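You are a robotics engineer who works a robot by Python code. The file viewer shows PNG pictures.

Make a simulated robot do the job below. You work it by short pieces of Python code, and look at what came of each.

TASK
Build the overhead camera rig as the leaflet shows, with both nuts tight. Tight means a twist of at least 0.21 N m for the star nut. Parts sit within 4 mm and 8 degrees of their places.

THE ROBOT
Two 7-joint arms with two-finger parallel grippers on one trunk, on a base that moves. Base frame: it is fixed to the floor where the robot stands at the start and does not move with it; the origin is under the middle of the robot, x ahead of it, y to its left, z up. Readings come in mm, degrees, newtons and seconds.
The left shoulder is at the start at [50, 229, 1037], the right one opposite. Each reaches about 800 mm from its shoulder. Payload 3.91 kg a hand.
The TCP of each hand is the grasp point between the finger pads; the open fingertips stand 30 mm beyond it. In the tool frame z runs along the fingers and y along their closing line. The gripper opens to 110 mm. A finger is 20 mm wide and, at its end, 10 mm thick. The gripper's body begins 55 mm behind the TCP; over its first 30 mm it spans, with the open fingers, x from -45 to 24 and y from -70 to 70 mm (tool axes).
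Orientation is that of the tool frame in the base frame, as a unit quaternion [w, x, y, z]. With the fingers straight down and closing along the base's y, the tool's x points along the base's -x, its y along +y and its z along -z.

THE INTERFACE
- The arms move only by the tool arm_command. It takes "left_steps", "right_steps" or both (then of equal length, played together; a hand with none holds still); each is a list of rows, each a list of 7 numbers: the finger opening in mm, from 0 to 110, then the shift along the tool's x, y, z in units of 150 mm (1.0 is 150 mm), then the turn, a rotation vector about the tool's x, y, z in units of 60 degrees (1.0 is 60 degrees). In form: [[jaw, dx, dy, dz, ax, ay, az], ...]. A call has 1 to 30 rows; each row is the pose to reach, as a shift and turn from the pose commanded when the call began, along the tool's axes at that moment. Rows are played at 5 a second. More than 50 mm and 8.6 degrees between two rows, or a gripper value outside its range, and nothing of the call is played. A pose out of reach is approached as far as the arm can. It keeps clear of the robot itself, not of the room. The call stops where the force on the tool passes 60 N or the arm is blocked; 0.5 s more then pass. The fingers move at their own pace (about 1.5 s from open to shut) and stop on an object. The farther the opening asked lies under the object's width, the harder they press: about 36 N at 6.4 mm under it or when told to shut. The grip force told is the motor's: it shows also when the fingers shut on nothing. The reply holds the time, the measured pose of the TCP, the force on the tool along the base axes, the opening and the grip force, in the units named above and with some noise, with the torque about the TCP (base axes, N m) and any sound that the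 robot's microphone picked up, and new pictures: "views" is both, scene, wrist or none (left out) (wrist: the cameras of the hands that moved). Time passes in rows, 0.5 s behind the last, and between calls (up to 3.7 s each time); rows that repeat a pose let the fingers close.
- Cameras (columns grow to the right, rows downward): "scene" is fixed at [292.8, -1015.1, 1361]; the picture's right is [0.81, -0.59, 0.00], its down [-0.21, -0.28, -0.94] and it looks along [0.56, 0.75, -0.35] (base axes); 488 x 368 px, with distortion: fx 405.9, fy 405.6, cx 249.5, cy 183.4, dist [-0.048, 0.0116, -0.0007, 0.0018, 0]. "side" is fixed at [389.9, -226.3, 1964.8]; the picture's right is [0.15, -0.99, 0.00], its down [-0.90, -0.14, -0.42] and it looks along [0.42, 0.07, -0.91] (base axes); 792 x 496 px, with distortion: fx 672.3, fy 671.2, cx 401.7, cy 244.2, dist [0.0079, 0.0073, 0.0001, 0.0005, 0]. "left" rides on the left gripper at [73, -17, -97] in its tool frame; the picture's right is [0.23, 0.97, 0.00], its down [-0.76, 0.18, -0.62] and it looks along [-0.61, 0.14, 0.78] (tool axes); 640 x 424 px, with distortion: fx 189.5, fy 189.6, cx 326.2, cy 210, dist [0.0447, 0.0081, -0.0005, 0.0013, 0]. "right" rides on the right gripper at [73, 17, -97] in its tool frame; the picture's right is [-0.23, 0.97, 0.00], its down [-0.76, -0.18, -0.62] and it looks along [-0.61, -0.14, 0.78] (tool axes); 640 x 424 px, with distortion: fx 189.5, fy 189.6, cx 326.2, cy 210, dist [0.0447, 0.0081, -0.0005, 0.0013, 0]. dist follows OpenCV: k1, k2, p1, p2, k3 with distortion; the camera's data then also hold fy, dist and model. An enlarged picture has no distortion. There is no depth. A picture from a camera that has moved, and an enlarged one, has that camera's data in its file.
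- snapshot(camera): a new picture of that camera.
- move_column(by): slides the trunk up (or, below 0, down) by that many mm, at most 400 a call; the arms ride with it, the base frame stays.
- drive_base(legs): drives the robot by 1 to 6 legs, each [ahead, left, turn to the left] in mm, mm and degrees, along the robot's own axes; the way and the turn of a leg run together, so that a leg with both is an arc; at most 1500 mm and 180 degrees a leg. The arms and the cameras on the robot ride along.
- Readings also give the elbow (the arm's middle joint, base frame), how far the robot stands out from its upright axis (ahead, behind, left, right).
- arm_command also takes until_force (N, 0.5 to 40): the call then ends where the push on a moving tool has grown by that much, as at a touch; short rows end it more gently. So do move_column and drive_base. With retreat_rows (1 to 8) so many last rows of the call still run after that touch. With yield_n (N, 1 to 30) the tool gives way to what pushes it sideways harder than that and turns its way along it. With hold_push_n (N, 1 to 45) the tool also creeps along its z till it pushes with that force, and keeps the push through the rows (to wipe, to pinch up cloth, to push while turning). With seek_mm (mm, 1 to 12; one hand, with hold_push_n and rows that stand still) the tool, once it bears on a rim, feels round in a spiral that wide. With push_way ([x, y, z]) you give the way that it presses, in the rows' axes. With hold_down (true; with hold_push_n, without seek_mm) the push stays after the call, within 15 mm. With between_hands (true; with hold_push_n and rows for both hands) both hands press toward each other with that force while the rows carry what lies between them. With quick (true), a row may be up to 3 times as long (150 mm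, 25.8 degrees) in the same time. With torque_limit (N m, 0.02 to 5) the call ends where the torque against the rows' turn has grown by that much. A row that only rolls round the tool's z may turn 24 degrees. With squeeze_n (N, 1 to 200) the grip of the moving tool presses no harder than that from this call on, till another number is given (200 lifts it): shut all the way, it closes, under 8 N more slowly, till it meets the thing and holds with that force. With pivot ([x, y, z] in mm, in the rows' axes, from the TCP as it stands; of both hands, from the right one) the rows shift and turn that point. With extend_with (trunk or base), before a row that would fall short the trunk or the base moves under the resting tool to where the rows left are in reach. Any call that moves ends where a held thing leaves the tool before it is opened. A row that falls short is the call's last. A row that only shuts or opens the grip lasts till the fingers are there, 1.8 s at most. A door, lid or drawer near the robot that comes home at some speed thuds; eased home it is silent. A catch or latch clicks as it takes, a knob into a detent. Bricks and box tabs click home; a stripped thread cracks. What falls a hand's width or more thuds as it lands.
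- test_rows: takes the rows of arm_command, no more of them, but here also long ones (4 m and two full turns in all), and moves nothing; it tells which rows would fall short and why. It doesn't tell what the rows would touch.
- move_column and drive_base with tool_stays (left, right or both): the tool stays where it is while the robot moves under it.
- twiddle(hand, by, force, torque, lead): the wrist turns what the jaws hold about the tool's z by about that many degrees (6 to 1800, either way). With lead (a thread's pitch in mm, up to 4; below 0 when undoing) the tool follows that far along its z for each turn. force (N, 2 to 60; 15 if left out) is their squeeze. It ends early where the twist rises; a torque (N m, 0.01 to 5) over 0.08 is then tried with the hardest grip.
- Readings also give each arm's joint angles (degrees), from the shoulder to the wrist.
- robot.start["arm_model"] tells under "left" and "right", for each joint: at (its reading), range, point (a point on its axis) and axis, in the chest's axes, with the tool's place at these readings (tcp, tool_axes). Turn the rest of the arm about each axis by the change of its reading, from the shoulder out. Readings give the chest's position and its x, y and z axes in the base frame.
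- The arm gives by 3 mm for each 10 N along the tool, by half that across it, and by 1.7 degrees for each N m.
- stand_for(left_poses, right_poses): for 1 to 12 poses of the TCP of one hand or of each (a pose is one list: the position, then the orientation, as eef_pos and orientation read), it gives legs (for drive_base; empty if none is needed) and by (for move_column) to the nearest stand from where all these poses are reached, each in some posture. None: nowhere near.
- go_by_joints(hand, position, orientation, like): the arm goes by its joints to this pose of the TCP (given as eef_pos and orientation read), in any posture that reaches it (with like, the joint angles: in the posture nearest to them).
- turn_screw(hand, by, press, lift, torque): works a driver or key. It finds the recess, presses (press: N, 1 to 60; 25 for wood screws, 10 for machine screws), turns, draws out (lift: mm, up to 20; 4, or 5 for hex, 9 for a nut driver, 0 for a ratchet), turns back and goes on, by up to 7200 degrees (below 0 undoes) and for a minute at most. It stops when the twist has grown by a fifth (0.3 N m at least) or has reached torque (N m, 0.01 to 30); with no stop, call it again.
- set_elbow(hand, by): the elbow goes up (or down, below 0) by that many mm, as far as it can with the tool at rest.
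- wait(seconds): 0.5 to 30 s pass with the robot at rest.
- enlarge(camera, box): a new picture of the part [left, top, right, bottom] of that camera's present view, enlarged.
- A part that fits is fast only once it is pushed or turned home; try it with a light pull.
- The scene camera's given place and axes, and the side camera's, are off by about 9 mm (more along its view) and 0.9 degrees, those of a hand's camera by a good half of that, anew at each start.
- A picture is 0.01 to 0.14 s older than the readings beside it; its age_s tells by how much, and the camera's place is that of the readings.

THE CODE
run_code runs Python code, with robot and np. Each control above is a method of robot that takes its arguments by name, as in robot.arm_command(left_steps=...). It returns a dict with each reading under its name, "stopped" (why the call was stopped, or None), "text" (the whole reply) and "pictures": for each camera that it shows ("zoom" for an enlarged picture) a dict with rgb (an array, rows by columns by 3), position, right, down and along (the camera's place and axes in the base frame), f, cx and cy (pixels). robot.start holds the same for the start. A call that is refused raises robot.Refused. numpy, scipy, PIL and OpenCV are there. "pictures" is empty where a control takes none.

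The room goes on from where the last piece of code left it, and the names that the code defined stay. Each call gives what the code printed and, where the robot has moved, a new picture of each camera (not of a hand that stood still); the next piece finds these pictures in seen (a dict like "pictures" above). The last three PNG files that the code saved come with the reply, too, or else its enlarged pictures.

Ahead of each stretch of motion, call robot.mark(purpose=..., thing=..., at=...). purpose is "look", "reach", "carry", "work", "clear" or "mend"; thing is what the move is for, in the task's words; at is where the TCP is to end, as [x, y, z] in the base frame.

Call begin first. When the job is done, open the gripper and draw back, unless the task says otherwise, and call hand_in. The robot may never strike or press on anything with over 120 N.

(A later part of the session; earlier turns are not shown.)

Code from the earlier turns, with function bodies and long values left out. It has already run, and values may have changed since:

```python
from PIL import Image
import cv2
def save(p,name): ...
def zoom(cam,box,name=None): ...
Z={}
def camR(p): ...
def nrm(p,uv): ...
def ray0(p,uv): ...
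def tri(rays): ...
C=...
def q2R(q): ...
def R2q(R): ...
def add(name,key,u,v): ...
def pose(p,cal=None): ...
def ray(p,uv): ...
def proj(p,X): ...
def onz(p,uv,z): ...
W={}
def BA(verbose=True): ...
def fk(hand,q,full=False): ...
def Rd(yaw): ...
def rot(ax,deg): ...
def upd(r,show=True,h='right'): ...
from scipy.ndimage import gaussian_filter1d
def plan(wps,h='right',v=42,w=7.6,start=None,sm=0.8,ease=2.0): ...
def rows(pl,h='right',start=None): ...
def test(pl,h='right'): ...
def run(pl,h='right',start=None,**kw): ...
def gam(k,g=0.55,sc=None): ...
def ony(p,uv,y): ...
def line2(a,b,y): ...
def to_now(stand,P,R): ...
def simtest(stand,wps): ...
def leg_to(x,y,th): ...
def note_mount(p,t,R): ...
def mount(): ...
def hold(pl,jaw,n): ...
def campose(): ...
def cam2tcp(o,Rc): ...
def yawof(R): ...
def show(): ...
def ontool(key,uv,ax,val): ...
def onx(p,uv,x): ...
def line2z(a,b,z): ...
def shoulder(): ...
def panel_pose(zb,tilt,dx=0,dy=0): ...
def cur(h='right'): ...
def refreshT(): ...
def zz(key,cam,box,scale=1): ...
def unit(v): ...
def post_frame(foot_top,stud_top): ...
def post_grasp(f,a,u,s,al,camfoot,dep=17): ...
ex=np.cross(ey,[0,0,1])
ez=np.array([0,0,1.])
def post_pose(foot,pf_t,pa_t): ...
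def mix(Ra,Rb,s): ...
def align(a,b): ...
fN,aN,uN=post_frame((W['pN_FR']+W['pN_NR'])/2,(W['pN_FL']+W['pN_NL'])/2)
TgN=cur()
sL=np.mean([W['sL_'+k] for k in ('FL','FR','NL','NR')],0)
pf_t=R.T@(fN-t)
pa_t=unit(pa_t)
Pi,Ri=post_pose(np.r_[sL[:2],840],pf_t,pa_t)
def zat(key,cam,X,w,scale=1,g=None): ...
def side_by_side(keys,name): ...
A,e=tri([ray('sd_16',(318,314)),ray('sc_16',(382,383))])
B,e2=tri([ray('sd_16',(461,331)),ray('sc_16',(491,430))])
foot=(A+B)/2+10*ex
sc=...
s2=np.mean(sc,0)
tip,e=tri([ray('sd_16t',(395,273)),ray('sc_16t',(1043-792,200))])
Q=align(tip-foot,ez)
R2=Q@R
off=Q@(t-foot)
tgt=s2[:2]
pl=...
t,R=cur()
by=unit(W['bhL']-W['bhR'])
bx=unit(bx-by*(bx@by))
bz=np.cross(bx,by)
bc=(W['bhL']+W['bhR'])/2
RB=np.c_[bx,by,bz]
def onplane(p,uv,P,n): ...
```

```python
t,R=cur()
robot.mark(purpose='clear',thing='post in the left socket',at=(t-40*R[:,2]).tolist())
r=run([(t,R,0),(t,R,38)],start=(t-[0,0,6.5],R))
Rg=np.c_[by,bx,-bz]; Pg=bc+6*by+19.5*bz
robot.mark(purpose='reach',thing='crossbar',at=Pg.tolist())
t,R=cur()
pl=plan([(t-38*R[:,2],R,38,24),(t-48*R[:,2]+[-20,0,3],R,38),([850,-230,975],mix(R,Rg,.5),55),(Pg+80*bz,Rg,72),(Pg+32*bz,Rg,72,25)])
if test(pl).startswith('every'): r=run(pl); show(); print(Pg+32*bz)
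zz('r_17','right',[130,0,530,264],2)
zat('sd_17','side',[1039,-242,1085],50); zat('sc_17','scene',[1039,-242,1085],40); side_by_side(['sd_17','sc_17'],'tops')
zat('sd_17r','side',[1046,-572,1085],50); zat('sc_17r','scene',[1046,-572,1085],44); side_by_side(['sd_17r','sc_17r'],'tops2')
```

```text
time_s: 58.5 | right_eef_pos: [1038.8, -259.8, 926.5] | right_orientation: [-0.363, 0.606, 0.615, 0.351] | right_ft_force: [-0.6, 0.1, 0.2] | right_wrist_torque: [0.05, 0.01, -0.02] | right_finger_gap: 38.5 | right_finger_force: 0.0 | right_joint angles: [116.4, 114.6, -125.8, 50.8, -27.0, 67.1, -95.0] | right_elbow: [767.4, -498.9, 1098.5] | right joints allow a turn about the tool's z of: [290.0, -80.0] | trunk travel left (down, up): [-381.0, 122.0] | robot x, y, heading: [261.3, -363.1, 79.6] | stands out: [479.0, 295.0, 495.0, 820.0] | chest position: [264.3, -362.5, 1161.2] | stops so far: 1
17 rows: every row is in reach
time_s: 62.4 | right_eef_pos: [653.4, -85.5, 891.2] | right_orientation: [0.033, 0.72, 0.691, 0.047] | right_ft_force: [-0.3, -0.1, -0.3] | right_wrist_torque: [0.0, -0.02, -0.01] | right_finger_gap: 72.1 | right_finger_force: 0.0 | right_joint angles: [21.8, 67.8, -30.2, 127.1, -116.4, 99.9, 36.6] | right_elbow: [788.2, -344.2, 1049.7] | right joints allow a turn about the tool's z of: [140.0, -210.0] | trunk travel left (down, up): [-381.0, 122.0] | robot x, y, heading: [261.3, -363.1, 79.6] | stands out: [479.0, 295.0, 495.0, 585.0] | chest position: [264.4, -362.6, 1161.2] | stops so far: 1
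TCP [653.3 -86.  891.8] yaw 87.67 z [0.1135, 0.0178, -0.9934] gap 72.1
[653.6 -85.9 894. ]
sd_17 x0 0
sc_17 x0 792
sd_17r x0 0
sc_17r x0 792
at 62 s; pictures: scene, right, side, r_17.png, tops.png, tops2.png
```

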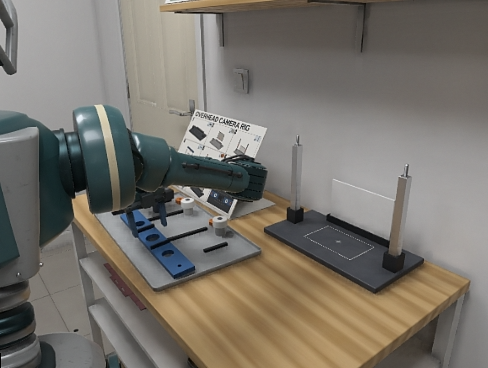

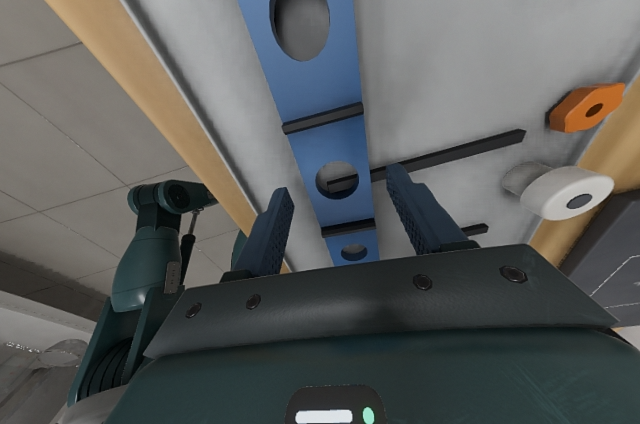

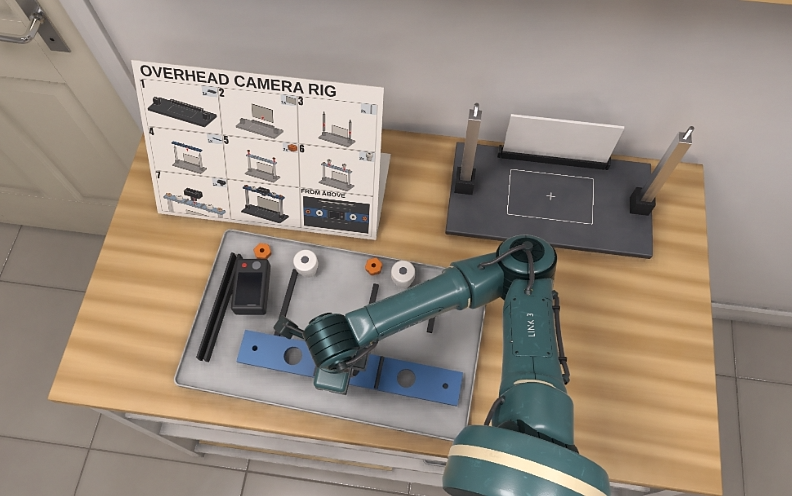

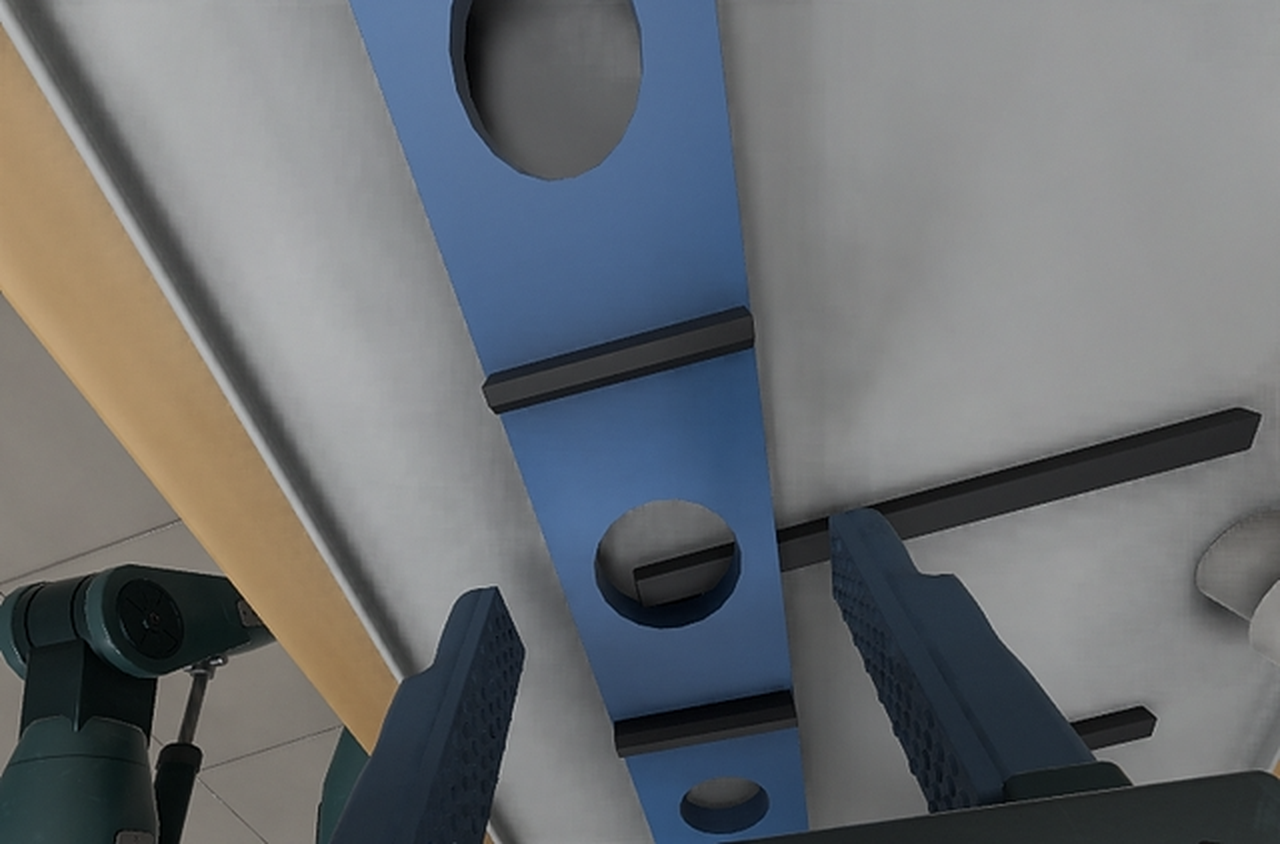

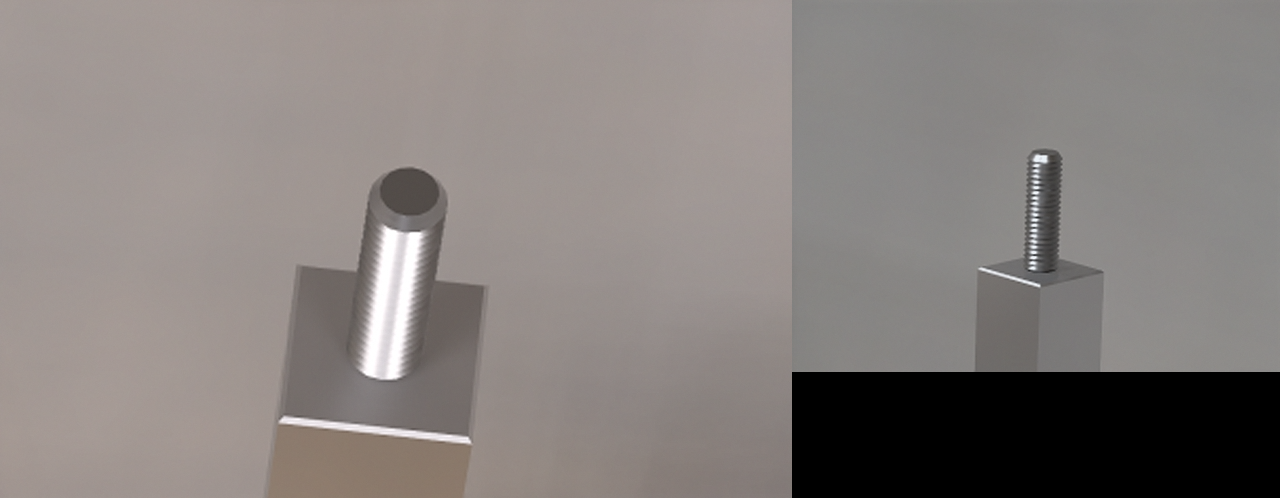

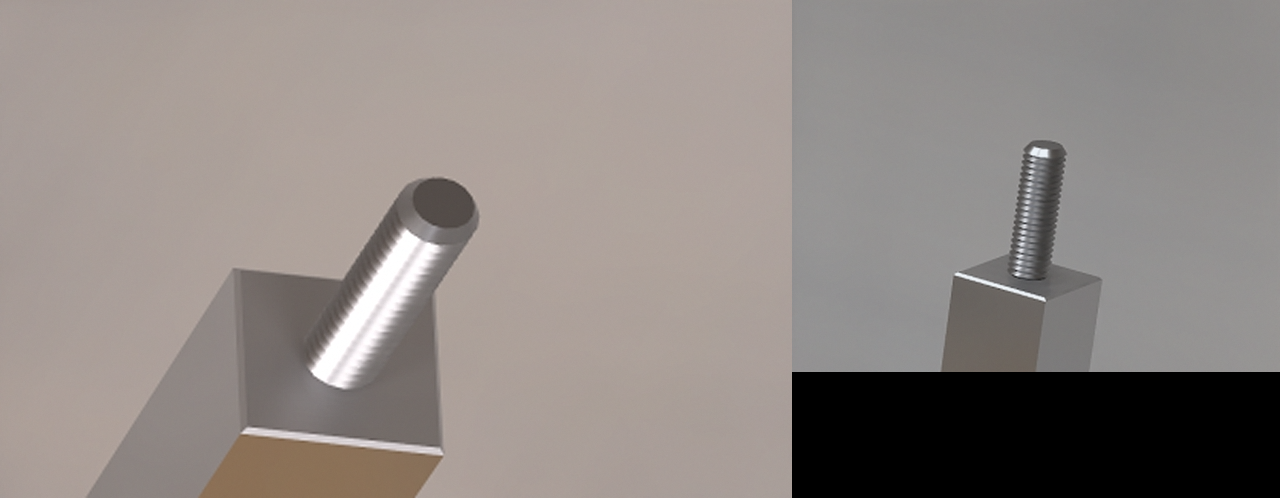

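```python
tipL,e=tri([ray('sd_17',(409.5,191.5)),ray('sc_17',(1044.5-792,152))]); tipR,e2=tri([ray('sd_17r',(443.5,202.5)),ray('sc_17r',(1045.5-792,144))])
print(tipL,tipR,e,e2,np.linalg.norm(tipL-tipR))
print([RB.T@(onplane('r_17',uv,bc,bz)-bc) for uv in [(349,0),(717,0),(654,843),(808,828),(553,181)]])
print('rail',onz('r_17',(800,537),831.5), 'finger',Pg+Rg@[-10,36,30],Pg+Rg@[-10,46,30],Pg+Rg@[-10,-46,30])
Pg=bc+7*by+19.5*bz
pl=plan([(Pg,Rg,72,5)],ease=1)
r=run(pl,until_force=5); show(); print(Pg)
```

```text
[1040.3 -241.4 1094.1] [1046.2 -571.9 1094.7] [np.float64(0.16609788679415796), np.float64(0.16609788679443044)] [np.float64(0.0779400531941795), np.float64(0.07794005319407732)] 330.629807187802
[array([-28.2, 111.3,   0. ]), array([28. , 97.6,  0. ]), array([ -28.4, -111.9,    0. ]), array([  27.4, -116.2,    0. ]), array([-4.1, 82.1,  0. ])]
rail [ 695.8 -100.1  831.5] finger [695.6 -96.5 836. ] [705.6 -97.  837.1] [614.2 -93.2 827.3]
time_s: 64.1 | right_eef_pos: [657.9, -85.2, 862.3] | right_orientation: [0.033, 0.72, 0.691, 0.042] | right_ft_force: [-0.5, -1.1, -0.8] | right_wrist_torque: [-0.02, -0.02, -0.01] | right_finger_gap: 72.1 | right_finger_force: 0.0 | right_joint angles: [19.2, 67.1, -32.1, 124.3, -119.7, 96.0, 35.1] | right_elbow: [787.6, -348.6, 1045.1] | right joints allow a turn about the tool's z of: [150.0, -210.0] | trunk travel left (down, up): [-381.0, 122.0] | robot x, y, heading: [261.3, -363.1, 79.6] | stands out: [479.0, 295.0, 495.0, 583.0] | chest position: [264.4, -362.6, 1161.2] | stops so far: 1
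TCP [657.6 -84.6 862.6] yaw 87.66 z [0.1074, 0.0104, -0.9942] gap 72.1
[657.1 -84.5 862.2]
at 64 s; pictures: scene, right, side
```

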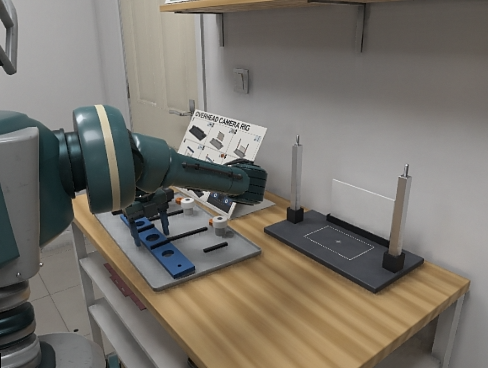

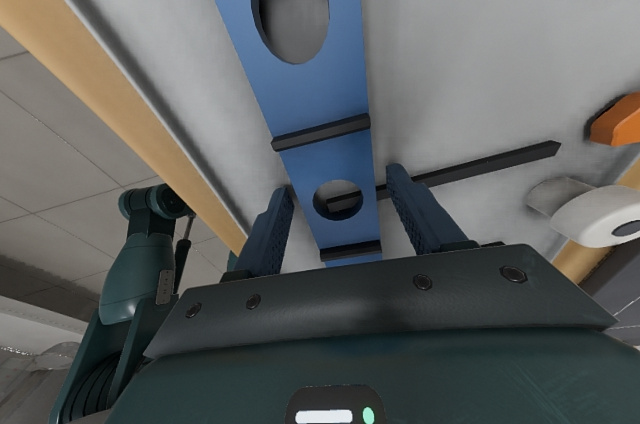

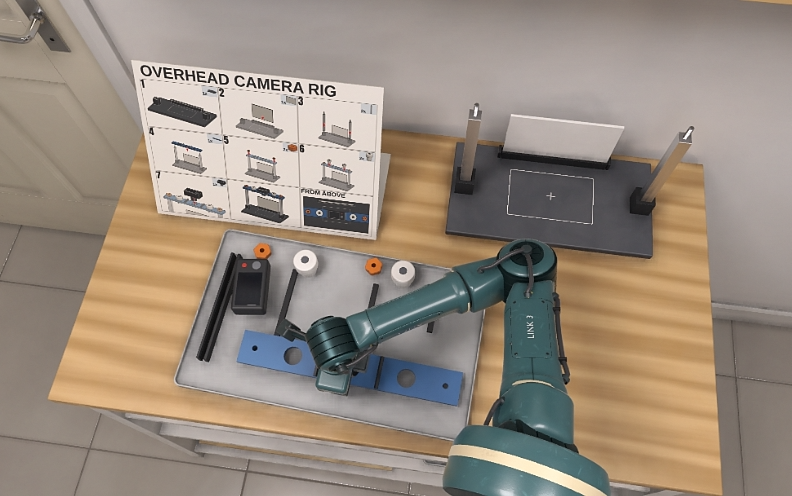

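```python
t,R=cur()
r=run([(t+0.8*R[:,2],R,0)]*3); show(); TgB=cur(); t,R=TgB
bc_t=R.T@(bc-t); RB_t=R.T@RB; print(bc_t,RB_t.round(4).tolist())
bc_t[1]=0.2; yy=RB_t[:,1]*[1,0,1]; yy=unit(yy); RB_t=np.c_[[0,1,0],yy,np.cross([0,1,0],yy)]
sy=unit((tipL-tipR)*[1,1,0]); RT=np.c_[np.cross(sy,ez),sy,ez]; mid=(tipL+tipR)/2
def beam_pose(ztop):
    R=RT@RB_t.T; return np.r_[mid[:2],ztop]-R@bc_t,R
Ph,Rh=beam_pose(1117); print(Ph)
pl=plan([(t+[0,0,20],R,0,16),(t+[8,-3,65],mix(R,Rh,.4),0),([790,-235,1000],Rh,0),([925,-385,1135],Rh,0),([1010,-400,1165],Rh,0,34),(Ph+[0,0,18],Rh,0,22),(Ph,Rh,0,12)])
test(pl); test(pl+[beam_pose(1079)+(0,)])
```

```text
time_s: 65.3 | right_eef_pos: [658.8, -84.4, 862.2] | right_orientation: [0.033, 0.72, 0.691, 0.042] | right_ft_force: [-0.7, -0.1, 0.4] | right_mean force: [-0.05, 0.01, 0.26] | right_wrist_torque: [0.0, 0.02, 0.02] | right_finger_gap: 55.6 | right_finger_force: 36.0 | right_joint angles: [19.2, 67.0, -32.2, 124.0, -119.7, 95.9, 35.0] | right_elbow: [785.9, -345.6, 1042.1] | right joints allow a turn about the tool's z of: [150.0, -210.0] | trunk travel left (down, up): [-381.0, 122.0] | robot x, y, heading: [261.3, -363.1, 79.6] | stands out: [479.0, 295.0, 495.0, 583.0] | chest position: [264.4, -362.5, 1161.2] | stops so far: 1
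TCP [658.8 -83.9 862.6] yaw 87.72 z [0.1067, 0.0107, -0.9942] gap 55.6
[-7.6 -1.7 19.7] [[0.0004, 1.0, -0.0032], [1.0, -0.0004, -0.0002], [-0.0002, -0.0032, -1.0]]
[1042.9 -399.  1136.7]
21 rows: every row is in reach
22 rows: every row is in reach
at 65 s; pictures: scene, right, side
```

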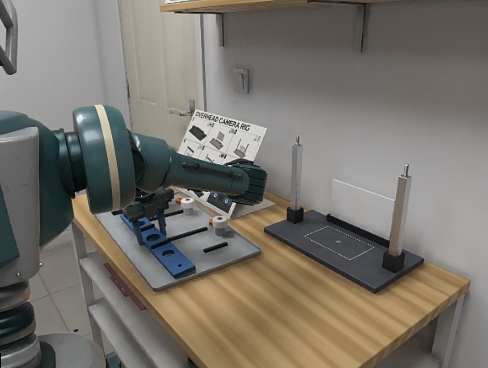

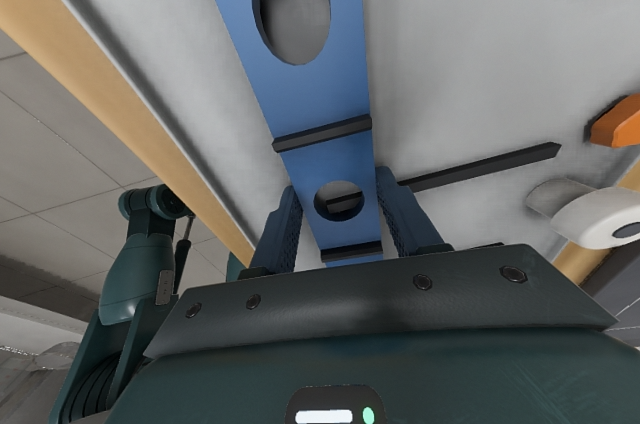

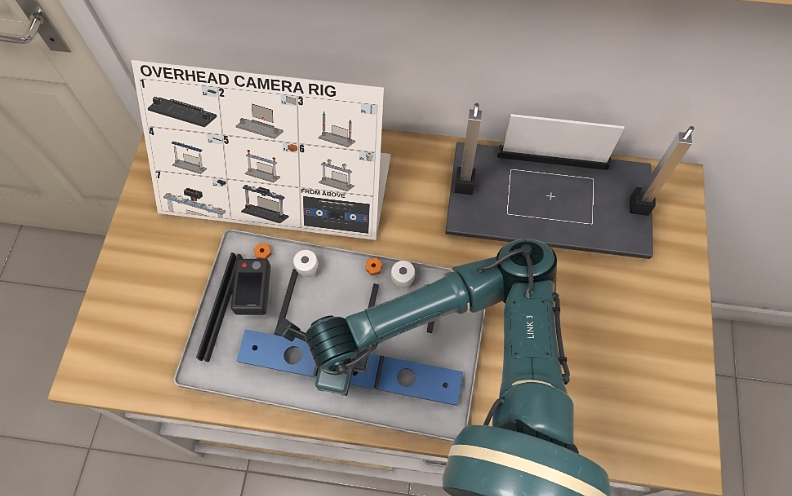

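```python
print('shelf',onx('sc_all',(1090,22),1183),onz('sd_all',(1584,12),1427))
pl=plan([(t+[0,0,20],R,0,16),(t+[8,-3,65],mix(R,Rh,.4),0),([790,-235,1000],Rh,0),([920,-385,1135],Rh,0),([990,-399,1155],Rh,0,34),(Ph+[-4,0,14],Rh,0,22),(Ph,Rh,0,10)])
robot.mark(purpose='carry',thing='crossbar onto the posts',at=beam_pose(1079)[0].tolist())
if test(pl).startswith('every'): r=run(pl); show(); print(Ph)
zat('sd_18l','side',[1039,-242,1112],80); zat('sc_18l','scene',[1039,-242,1108],50); side_by_side(['sd_18l','sc_18l'],'tops')
zat('sd_18r','side',[1046,-572,1112],80); zat('sc_18r','scene',[1046,-572,1108],56); side_by_side(['sd_18r','sc_18r'],'tops2')
```

```text
shelf [1183.  -315.7 1428.9] [ 963.9 -544.1 1427. ]
21 rows: every row is in reach
time_s: 69.9 | right_eef_pos: [1042.3, -397.7, 1134.9] | right_orientation: [-0.001, 0.699, 0.715, -0.002] | right_ft_force: [-0.9, -0.2, -2.6] | right_wrist_torque: [0.04, -0.02, -0.03] | right_finger_gap: 55.6 | right_finger_force: 36.0 | right_joint angles: [37.3, 119.7, -52.3, 49.5, -65.5, 97.2, -72.1] | right_elbow: [759.0, -474.7, 1275.2] | right joints allow a turn about the tool's z of: [260.0, -100.0] | trunk travel left (down, up): [-381.0, 122.0] | robot x, y, heading: [261.3, -363.1, 79.6] | stands out: [479.0, 295.0, 494.0, 833.0] | chest position: [264.7, -362.5, 1160.8] | stops so far: 1
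TCP [1043.  -398.3 1135.2] yaw 91.29 z [-0.0038, -0.0022, -1.0] gap 55.6
[1042.9 -399.  1136.7]
sd_18l x0 0
sc_18l x0 792
sd_18r x0 0
sc_18r x0 792
at 70 s; pictures: scene, right, side, tops.png, tops2.png
```

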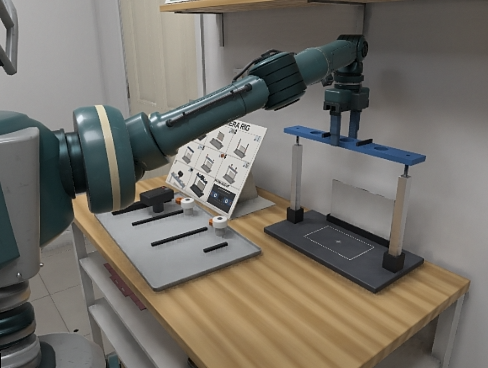

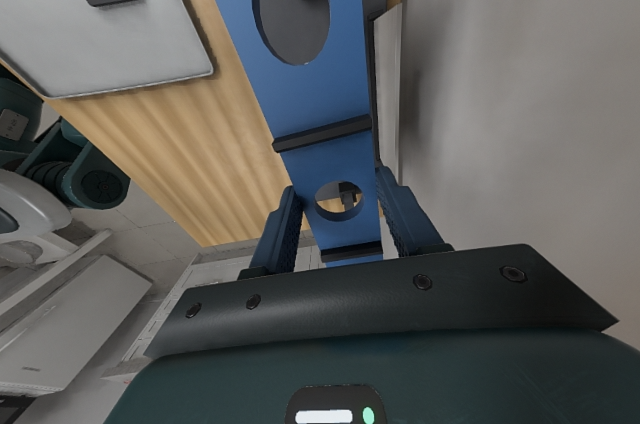

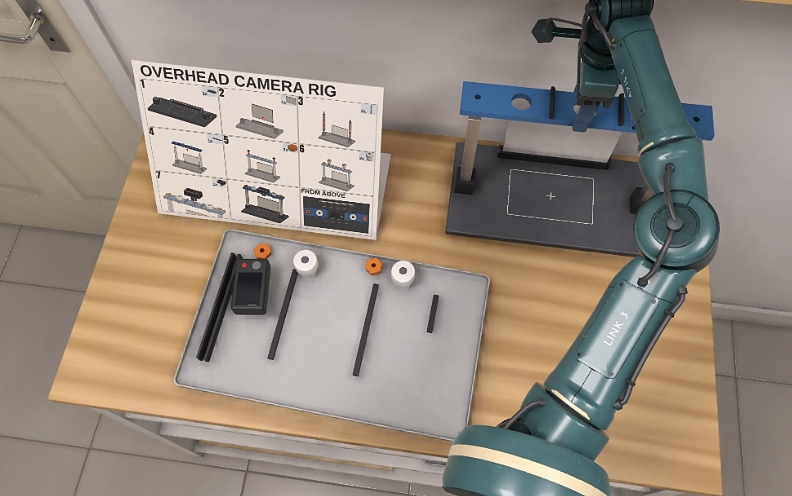

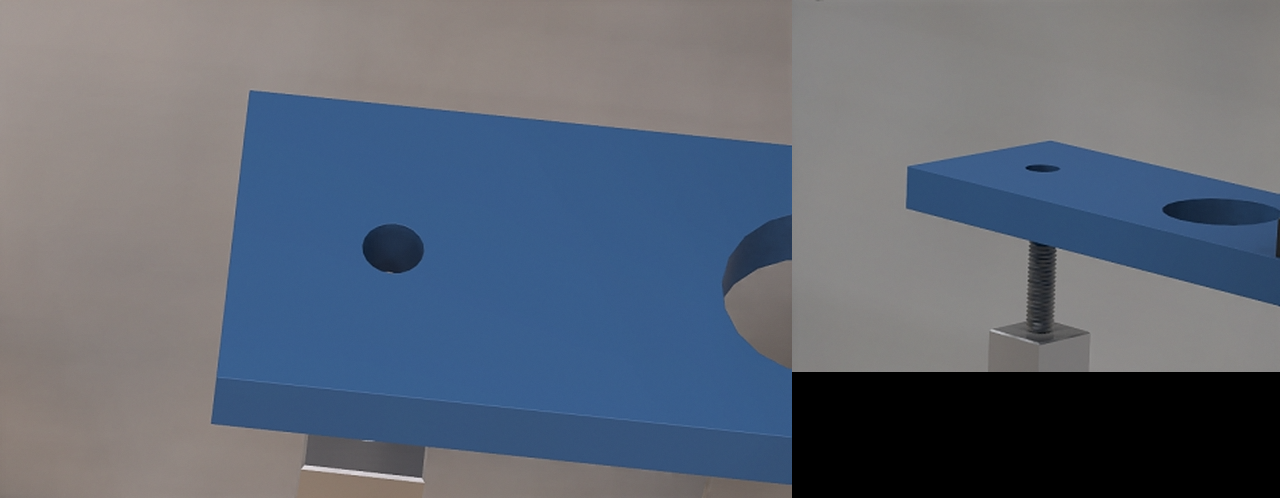

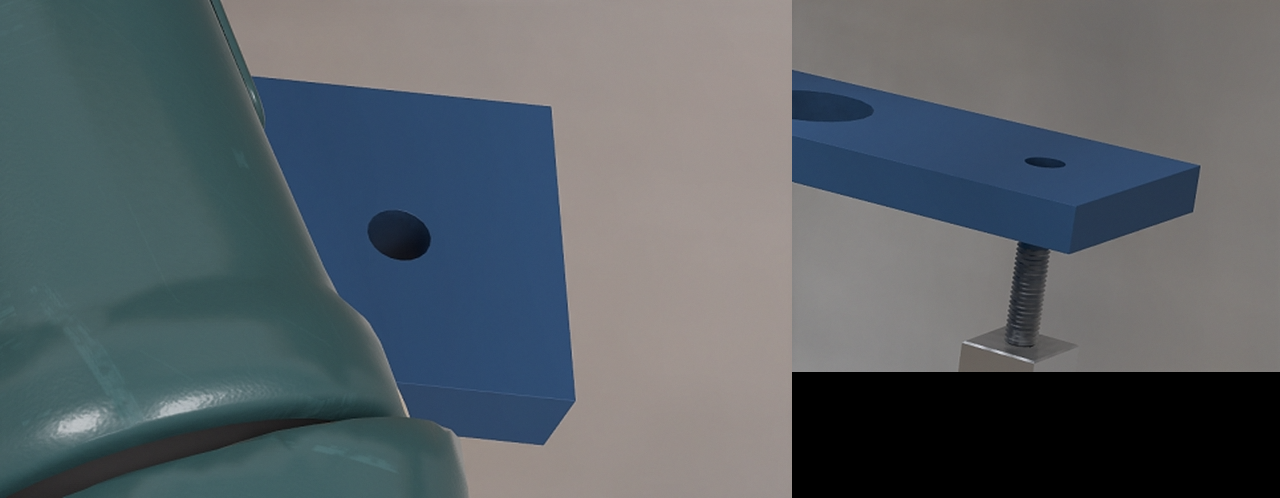

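```python
hL,e=tri([ray('sd_18l',(393,248.5)),ray('sc_18l',(1042.5-792,168))]); hR,e2=tri([ray('sd_18r',(399.5,235.5)),ray('sc_18r',(1045-792,162.5))])
print(hL,hR,e,e2,np.linalg.norm(hL-hR)); print((hL-tipL).round(2).tolist(),(hR-tipR).round(2).tolist())
print([tri([ray('sd_18r',a),ray('sc_18r',(b[0]-792,b[1]))])[0] for a,b in [((551,106),(1200,165)),((575,401),(1074,206)),((543,445),(1069,254))]])
```

```text
[1039.6 -240.8 1113.7] [1047.9 -570.9 1114. ] [np.float64(0.25277176883032254), np.float64(0.25277176883018765)] [np.float64(0.06907812111043775), np.float64(0.06907812111002926)] 330.2166630477293
[-0.64, 0.54, 19.54] [1.72, 1.0, 19.29]
[array([1076.5, -595.1, 1113.7]), array([1020.5, -596.3, 1114.5]), array([1020.6, -596.5, 1102.5])]
at 70 s; pictures: none, as the robot has not moved
```

```python
t,R=cur(); R2=rot([0,0,1],-0.41)@R; d=np.array([-0.5,-0.8,0]); z0=t[2]
pl=[(t+d+[0,0,-1.5],R2,0),(t+d+[0,0,-3.5],R2,0)]+[(t+d+[0,0,-z],R2,0) for z in (6,8.5,11,14,18,22,26,30,33.5,36.5)]
r=run(pl,until_force=4); show(); print('beam top',1113.85+cur()[0][2]-z0)
zat('sd_19l','side',[1039,-242,1082],80); zat('sc_19l','scene',[1039,-242,1078],50); side_by_side(['sd_19l','sc_19l'],'tops')
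zat('sd_19r','side',[1046,-572,1082],80); zat('sc_19r','scene',[1046,-572,1078],56); side_by_side(['sd_19r','sc_19r'],'tops2')
```

```text
time_s: 72.6 | right_eef_pos: [1041.6, -400.7, 1100.3] | right_orientation: [0.0, 0.703, 0.711, -0.002] | right_ft_force: [-0.7, -0.3, 0.5] | right_wrist_torque: [-0.02, -0.02, 0.01] | right_finger_gap: 55.6 | right_finger_force: 35.8 | right_joint angles: [42.4, 119.7, -59.8, 54.4, -65.2, 92.3, -69.8] | right_elbow: [758.1, -488.7, 1269.3] | right joints allow a turn about the tool's z of: [280.0, -100.0] | trunk travel left (down, up): [-381.0, 122.0] | robot x, y, heading: [261.3, -363.1, 79.6] | stands out: [479.0, 295.0, 495.0, 831.0] | chest position: [264.2, -362.6, 1160.9] | stops so far: 1
TCP [1041.9 -400.6 1100.4] yaw 90.66 z [-0.0027, -0.0037, -1.0] gap 55.6
beam top 1079.0993072621525
sd_19l x0 0
sc_19l x0 792
sd_19r x0 0
sc_19r x0 792
at 73 s; pictures: scene, right, side, tops.png, tops2.png
```

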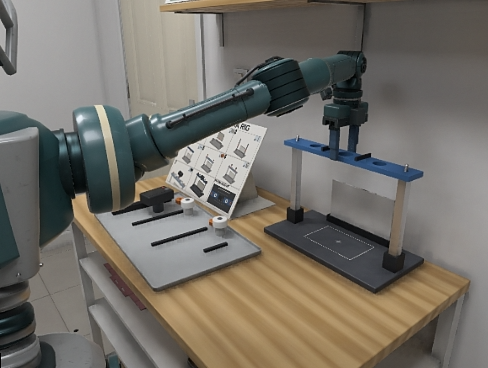

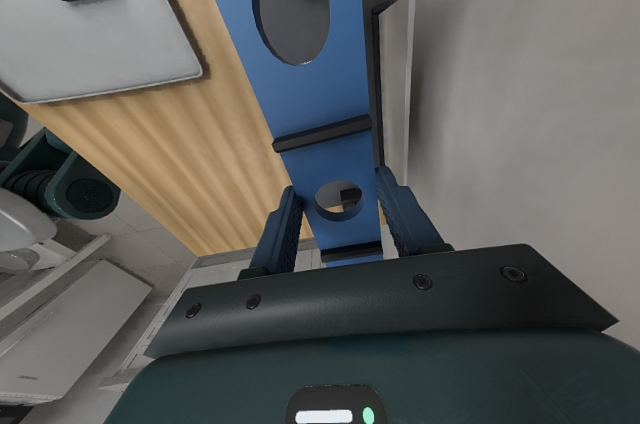

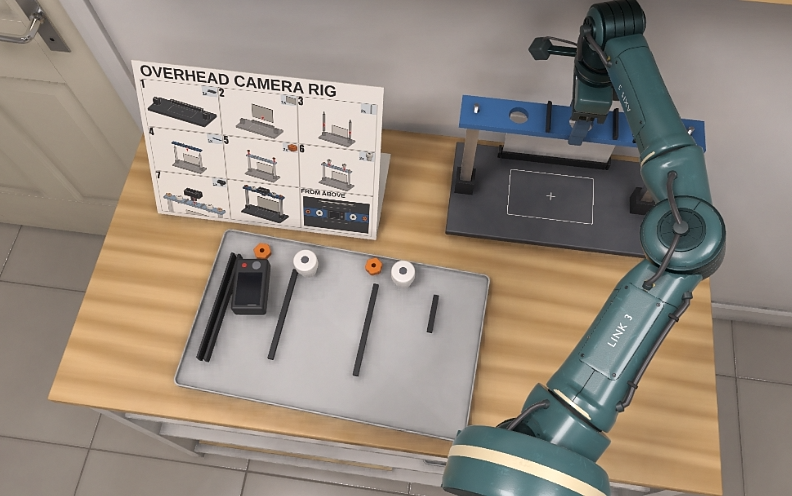

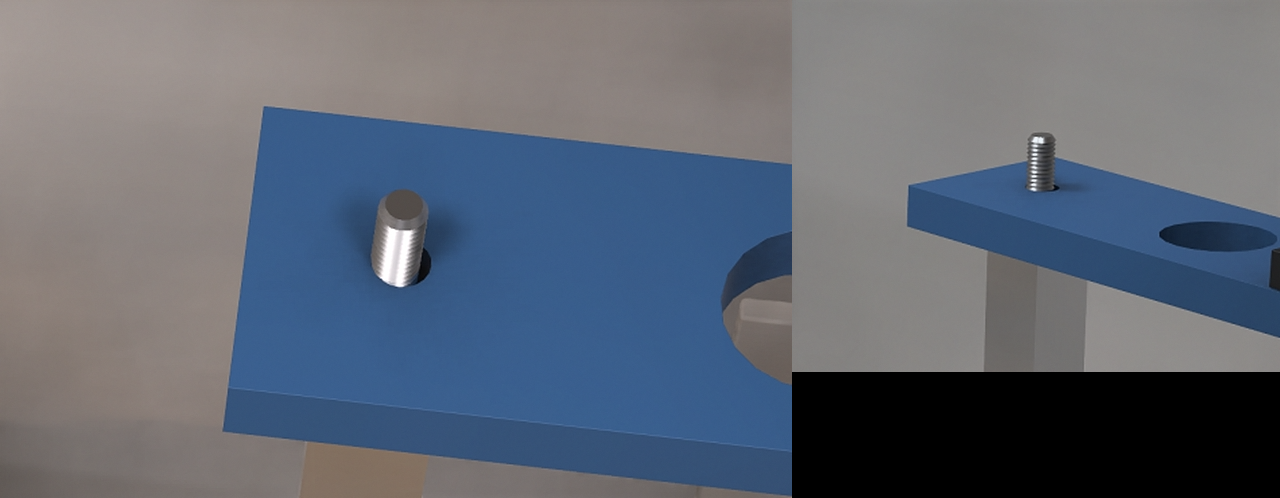

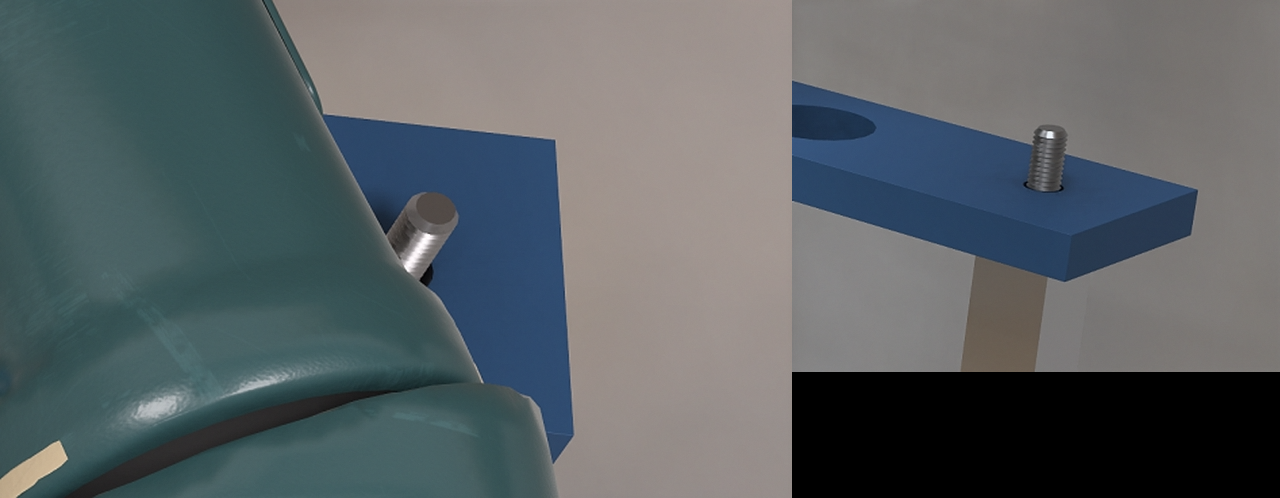

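```python
t,R=cur()
robot.mark(purpose='work',thing='crossbar',at=t.tolist())
r=run([(t+[0.3,0.3,-1.5],R,0),(t+[0.5,0.6,-3],R,0)]); show()
def rectify(key,c,z,half=26,res=0.08):
    p=Z[key]; n=int(2*half/res); g=(np.arange(n)-n/2+.5)*res
    X=np.stack(np.broadcast_arrays(c[0]-g[:,None],c[1]-g[None,:],z),-1).reshape(-1,3)
    uv=((proj(p,X)+.5)/p['scale']-.5).reshape(n,n,2).astype(np.float32)
    return cv2.remap(p['rgb'],uv[...,0],uv[...,1],cv2.INTER_CUBIC)
zat('sd_nL','side',W['nutL'],66); zat('sd_nR','side',W['nutR'],66); zat('sc_nL','scene',W['nutL']-[0,0,8],30,2)
print(W['nutL'],W['nutR'])
Image.fromarray(np.hstack([rectify('sd_nL',W['nutL'],W['nutL'][2]),rectify('sd_nR',W['nutR'],W['nutR'][2])])).save('nuts.png')
p=Z['sc_17r']; zs=np.arange(1070,1092,0.05); o,_=pose(p); dirn=unit((o-tipR)*[1,1,0])
uv=proj(p,np.c_[np.tile(tipR[:2]+4*dirn[:2],(len(zs),1)),zs]).astype(np.float32)
sig=cv2.remap(p['rgb'].mean(2).astype(np.float32),uv[None,:,0],uv[None,:,1],cv2.INTER_CUBIC)[0]; sig-=gaussian_filter1d(sig,30)
ps=np.arange(.8,3,.01); print('pitch',ps[np.argmax([abs(np.sum(sig*np.exp(2j*np.pi*zs/q))) for q in ps])])
```

```text
time_s: 73.1 | right_eef_pos: [1042.1, -399.6, 1099.8] | right_orientation: [0.003, 0.703, 0.711, 0.0] | right_ft_force: [0.0, -0.2, 5.8] | right_wrist_torque: [-0.04, -0.05, -0.04] | right_finger_gap: 55.6 | right_finger_force: 35.7 | right_joint angles: [42.3, 119.5, -59.7, 54.2, -65.3, 92.2, -69.9] | right_elbow: [756.8, -487.6, 1271.1] | right joints allow a turn about the tool's z of: [280.0, -100.0] | trunk travel left (down, up): [-381.0, 122.0] | robot x, y, heading: [261.3, -363.1, 79.6] | stands out: [479.0, 295.0, 495.0, 832.0] | chest position: [263.8, -362.5, 1160.9] | stops so far: 1
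TCP [1042.2 -399.8 1100. ] yaw 90.68 z [0.0025, -0.0045, -1.0] gap 55.6
[848.1 107.  840.6] [849.8 -99.5 840.3]
pitch 1.2500000000000004
at 73 s; pictures: scene, side, sd_nR.png, sc_nL.png, nuts.png
```

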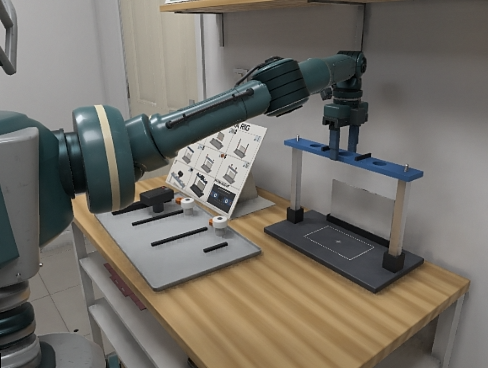

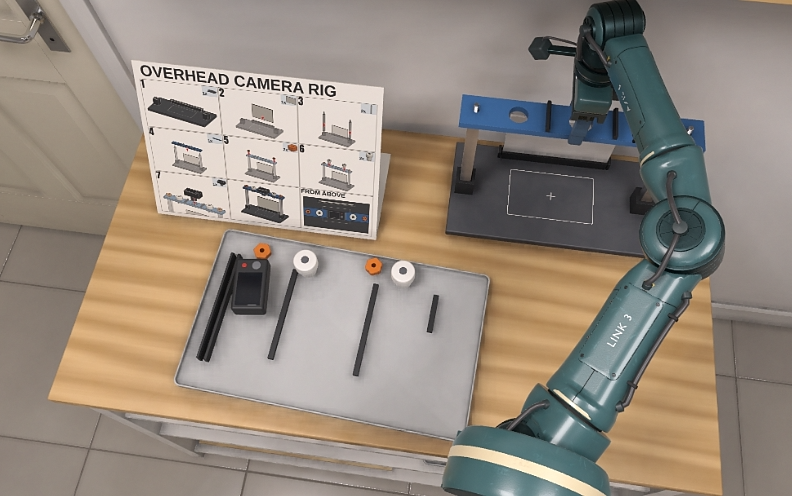

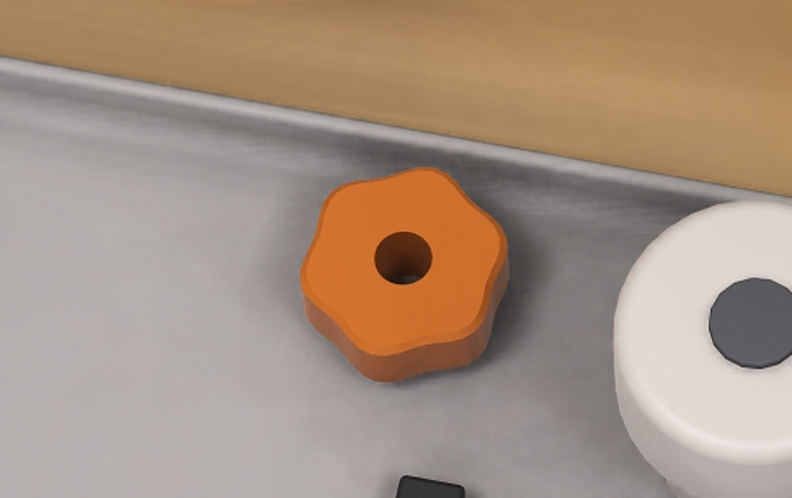

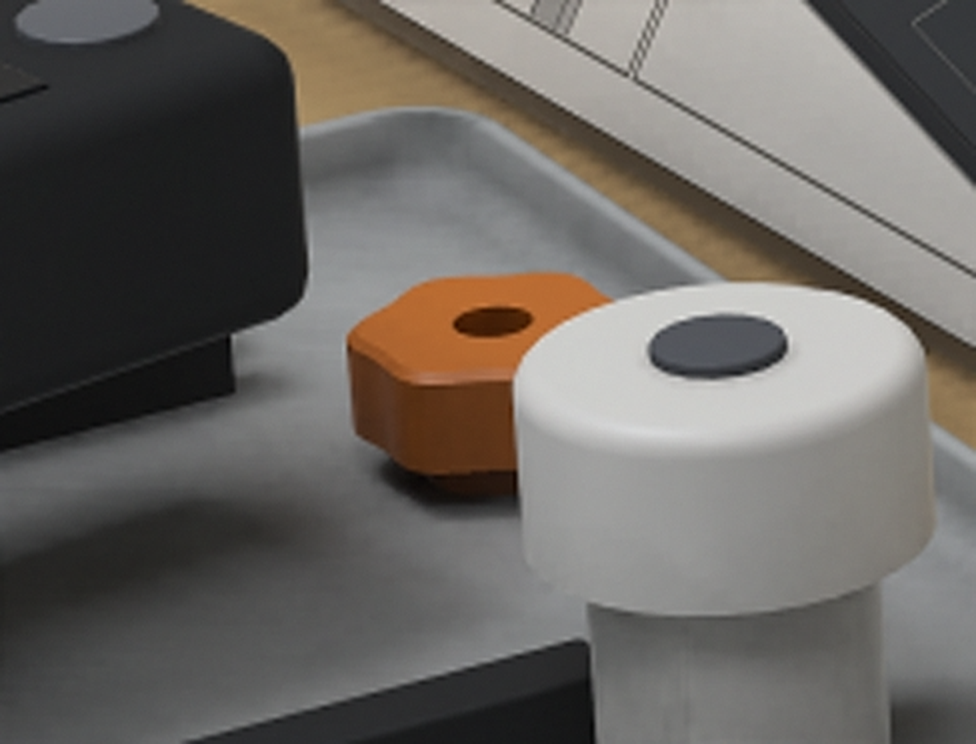

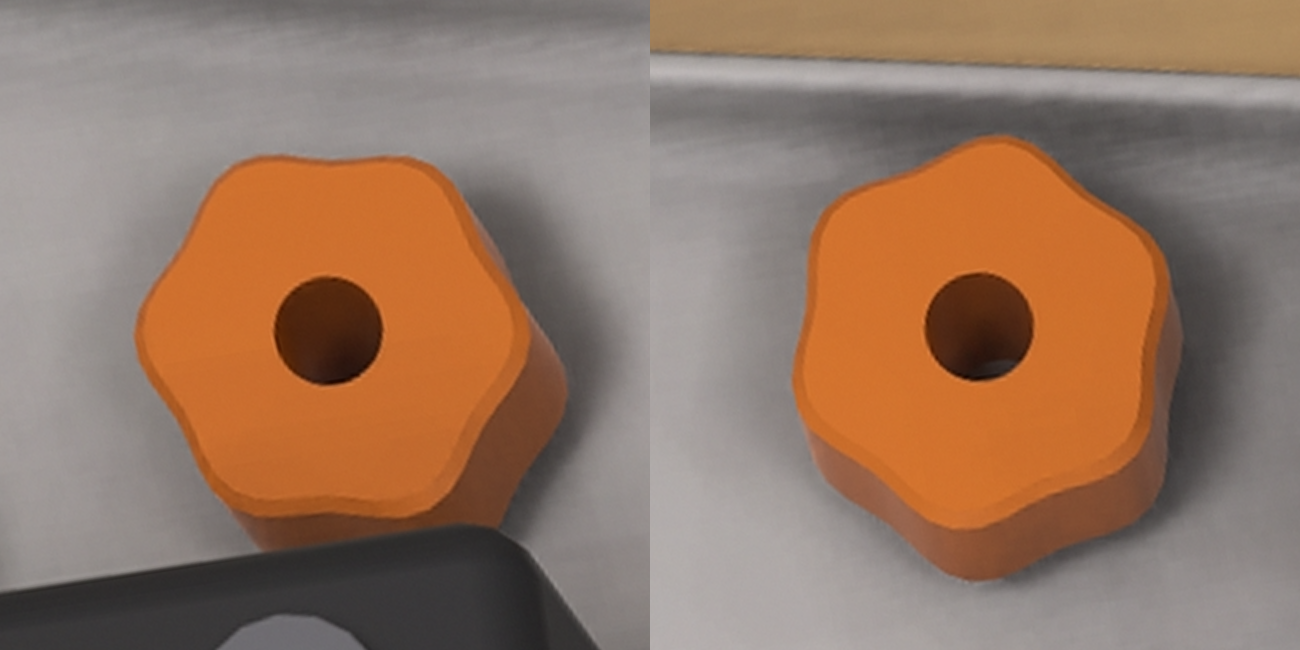

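```python
t,R=cur()
robot.mark(purpose='clear',thing='crossbar',at=(t+[0,0,30]).tolist())
r=run([(t,R,0),(t,R,72)],start=(t-[0,0,3.5],R))
Pg=np.array([847.9,106.7,859.5]); Rg=Rd(150)
robot.mark(purpose='reach',thing='star nut for the left post',at=Pg.tolist())
t,R=cur()
pl=plan([(t+[0,0,26],R,72,22),(t+[-25,5,38],R,72),([940,-330,1125],Rd(100),66),([840,-20,1000],Rd(138),48),(Pg+[-2,-5,75],Rg,41),(Pg+[0,0,30],Rg,41,24)])
if test(pl+[(Pg,Rg,41)]).startswith('every'): r=run(pl); show()
zat('r_20','right',W['nutL'],160,2)
```

```text
time_s: 74.0 | right_eef_pos: [1043.5, -399.1, 1099.8] | right_orientation: [0.002, 0.703, 0.711, 0.0] | right_ft_force: [-0.3, -0.6, 0.7] | right_wrist_torque: [-0.02, -0.04, 0.01] | right_finger_gap: 72.4 | right_finger_force: 0.1 | right_joint angles: [42.1, 119.3, -59.5, 53.9, -65.3, 92.3, -69.9] | right_elbow: [759.0, -486.9, 1269.5] | right joints allow a turn about the tool's z of: [280.0, -100.0] | trunk travel left (down, up): [-381.0, 122.0] | robot x, y, heading: [261.3, -363.1, 79.6] | stands out: [479.0, 295.0, 495.0, 833.0] | chest position: [264.4, -362.5, 1160.8] | stops so far: 1
21 rows: every row is in reach
time_s: 78.5 | right_eef_pos: [847.7, 106.1, 890.1] | right_orientation: [-0.001, 0.258, 0.966, 0.0] | right_ft_force: [0.2, -0.1, -1.2] | right_wrist_torque: [0.01, 0.01, 0.03] | right_finger_gap: 42.8 | right_finger_force: 0.0 | right_joint angles: [65.4, 42.6, -46.9, 41.9, -120.9, 92.9, -78.8] | right_elbow: [735.2, -168.7, 1072.6] | right joints allow a turn about the tool's z of: [260.0, -90.0] | trunk travel left (down, up): [-381.0, 122.0] | robot x, y, heading: [261.3, -363.1, 79.6] | stands out: [631.0, 295.0, 495.0, 536.0] | chest position: [264.3, -361.8, 1162.5] | stops so far: 1
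TCP [847.8 106.3 889.4] yaw 150.09 z [-0.0021, -0.0006, -1.0] gap 42.8
at 78 s; pictures: scene, right, side, r_20.png
```

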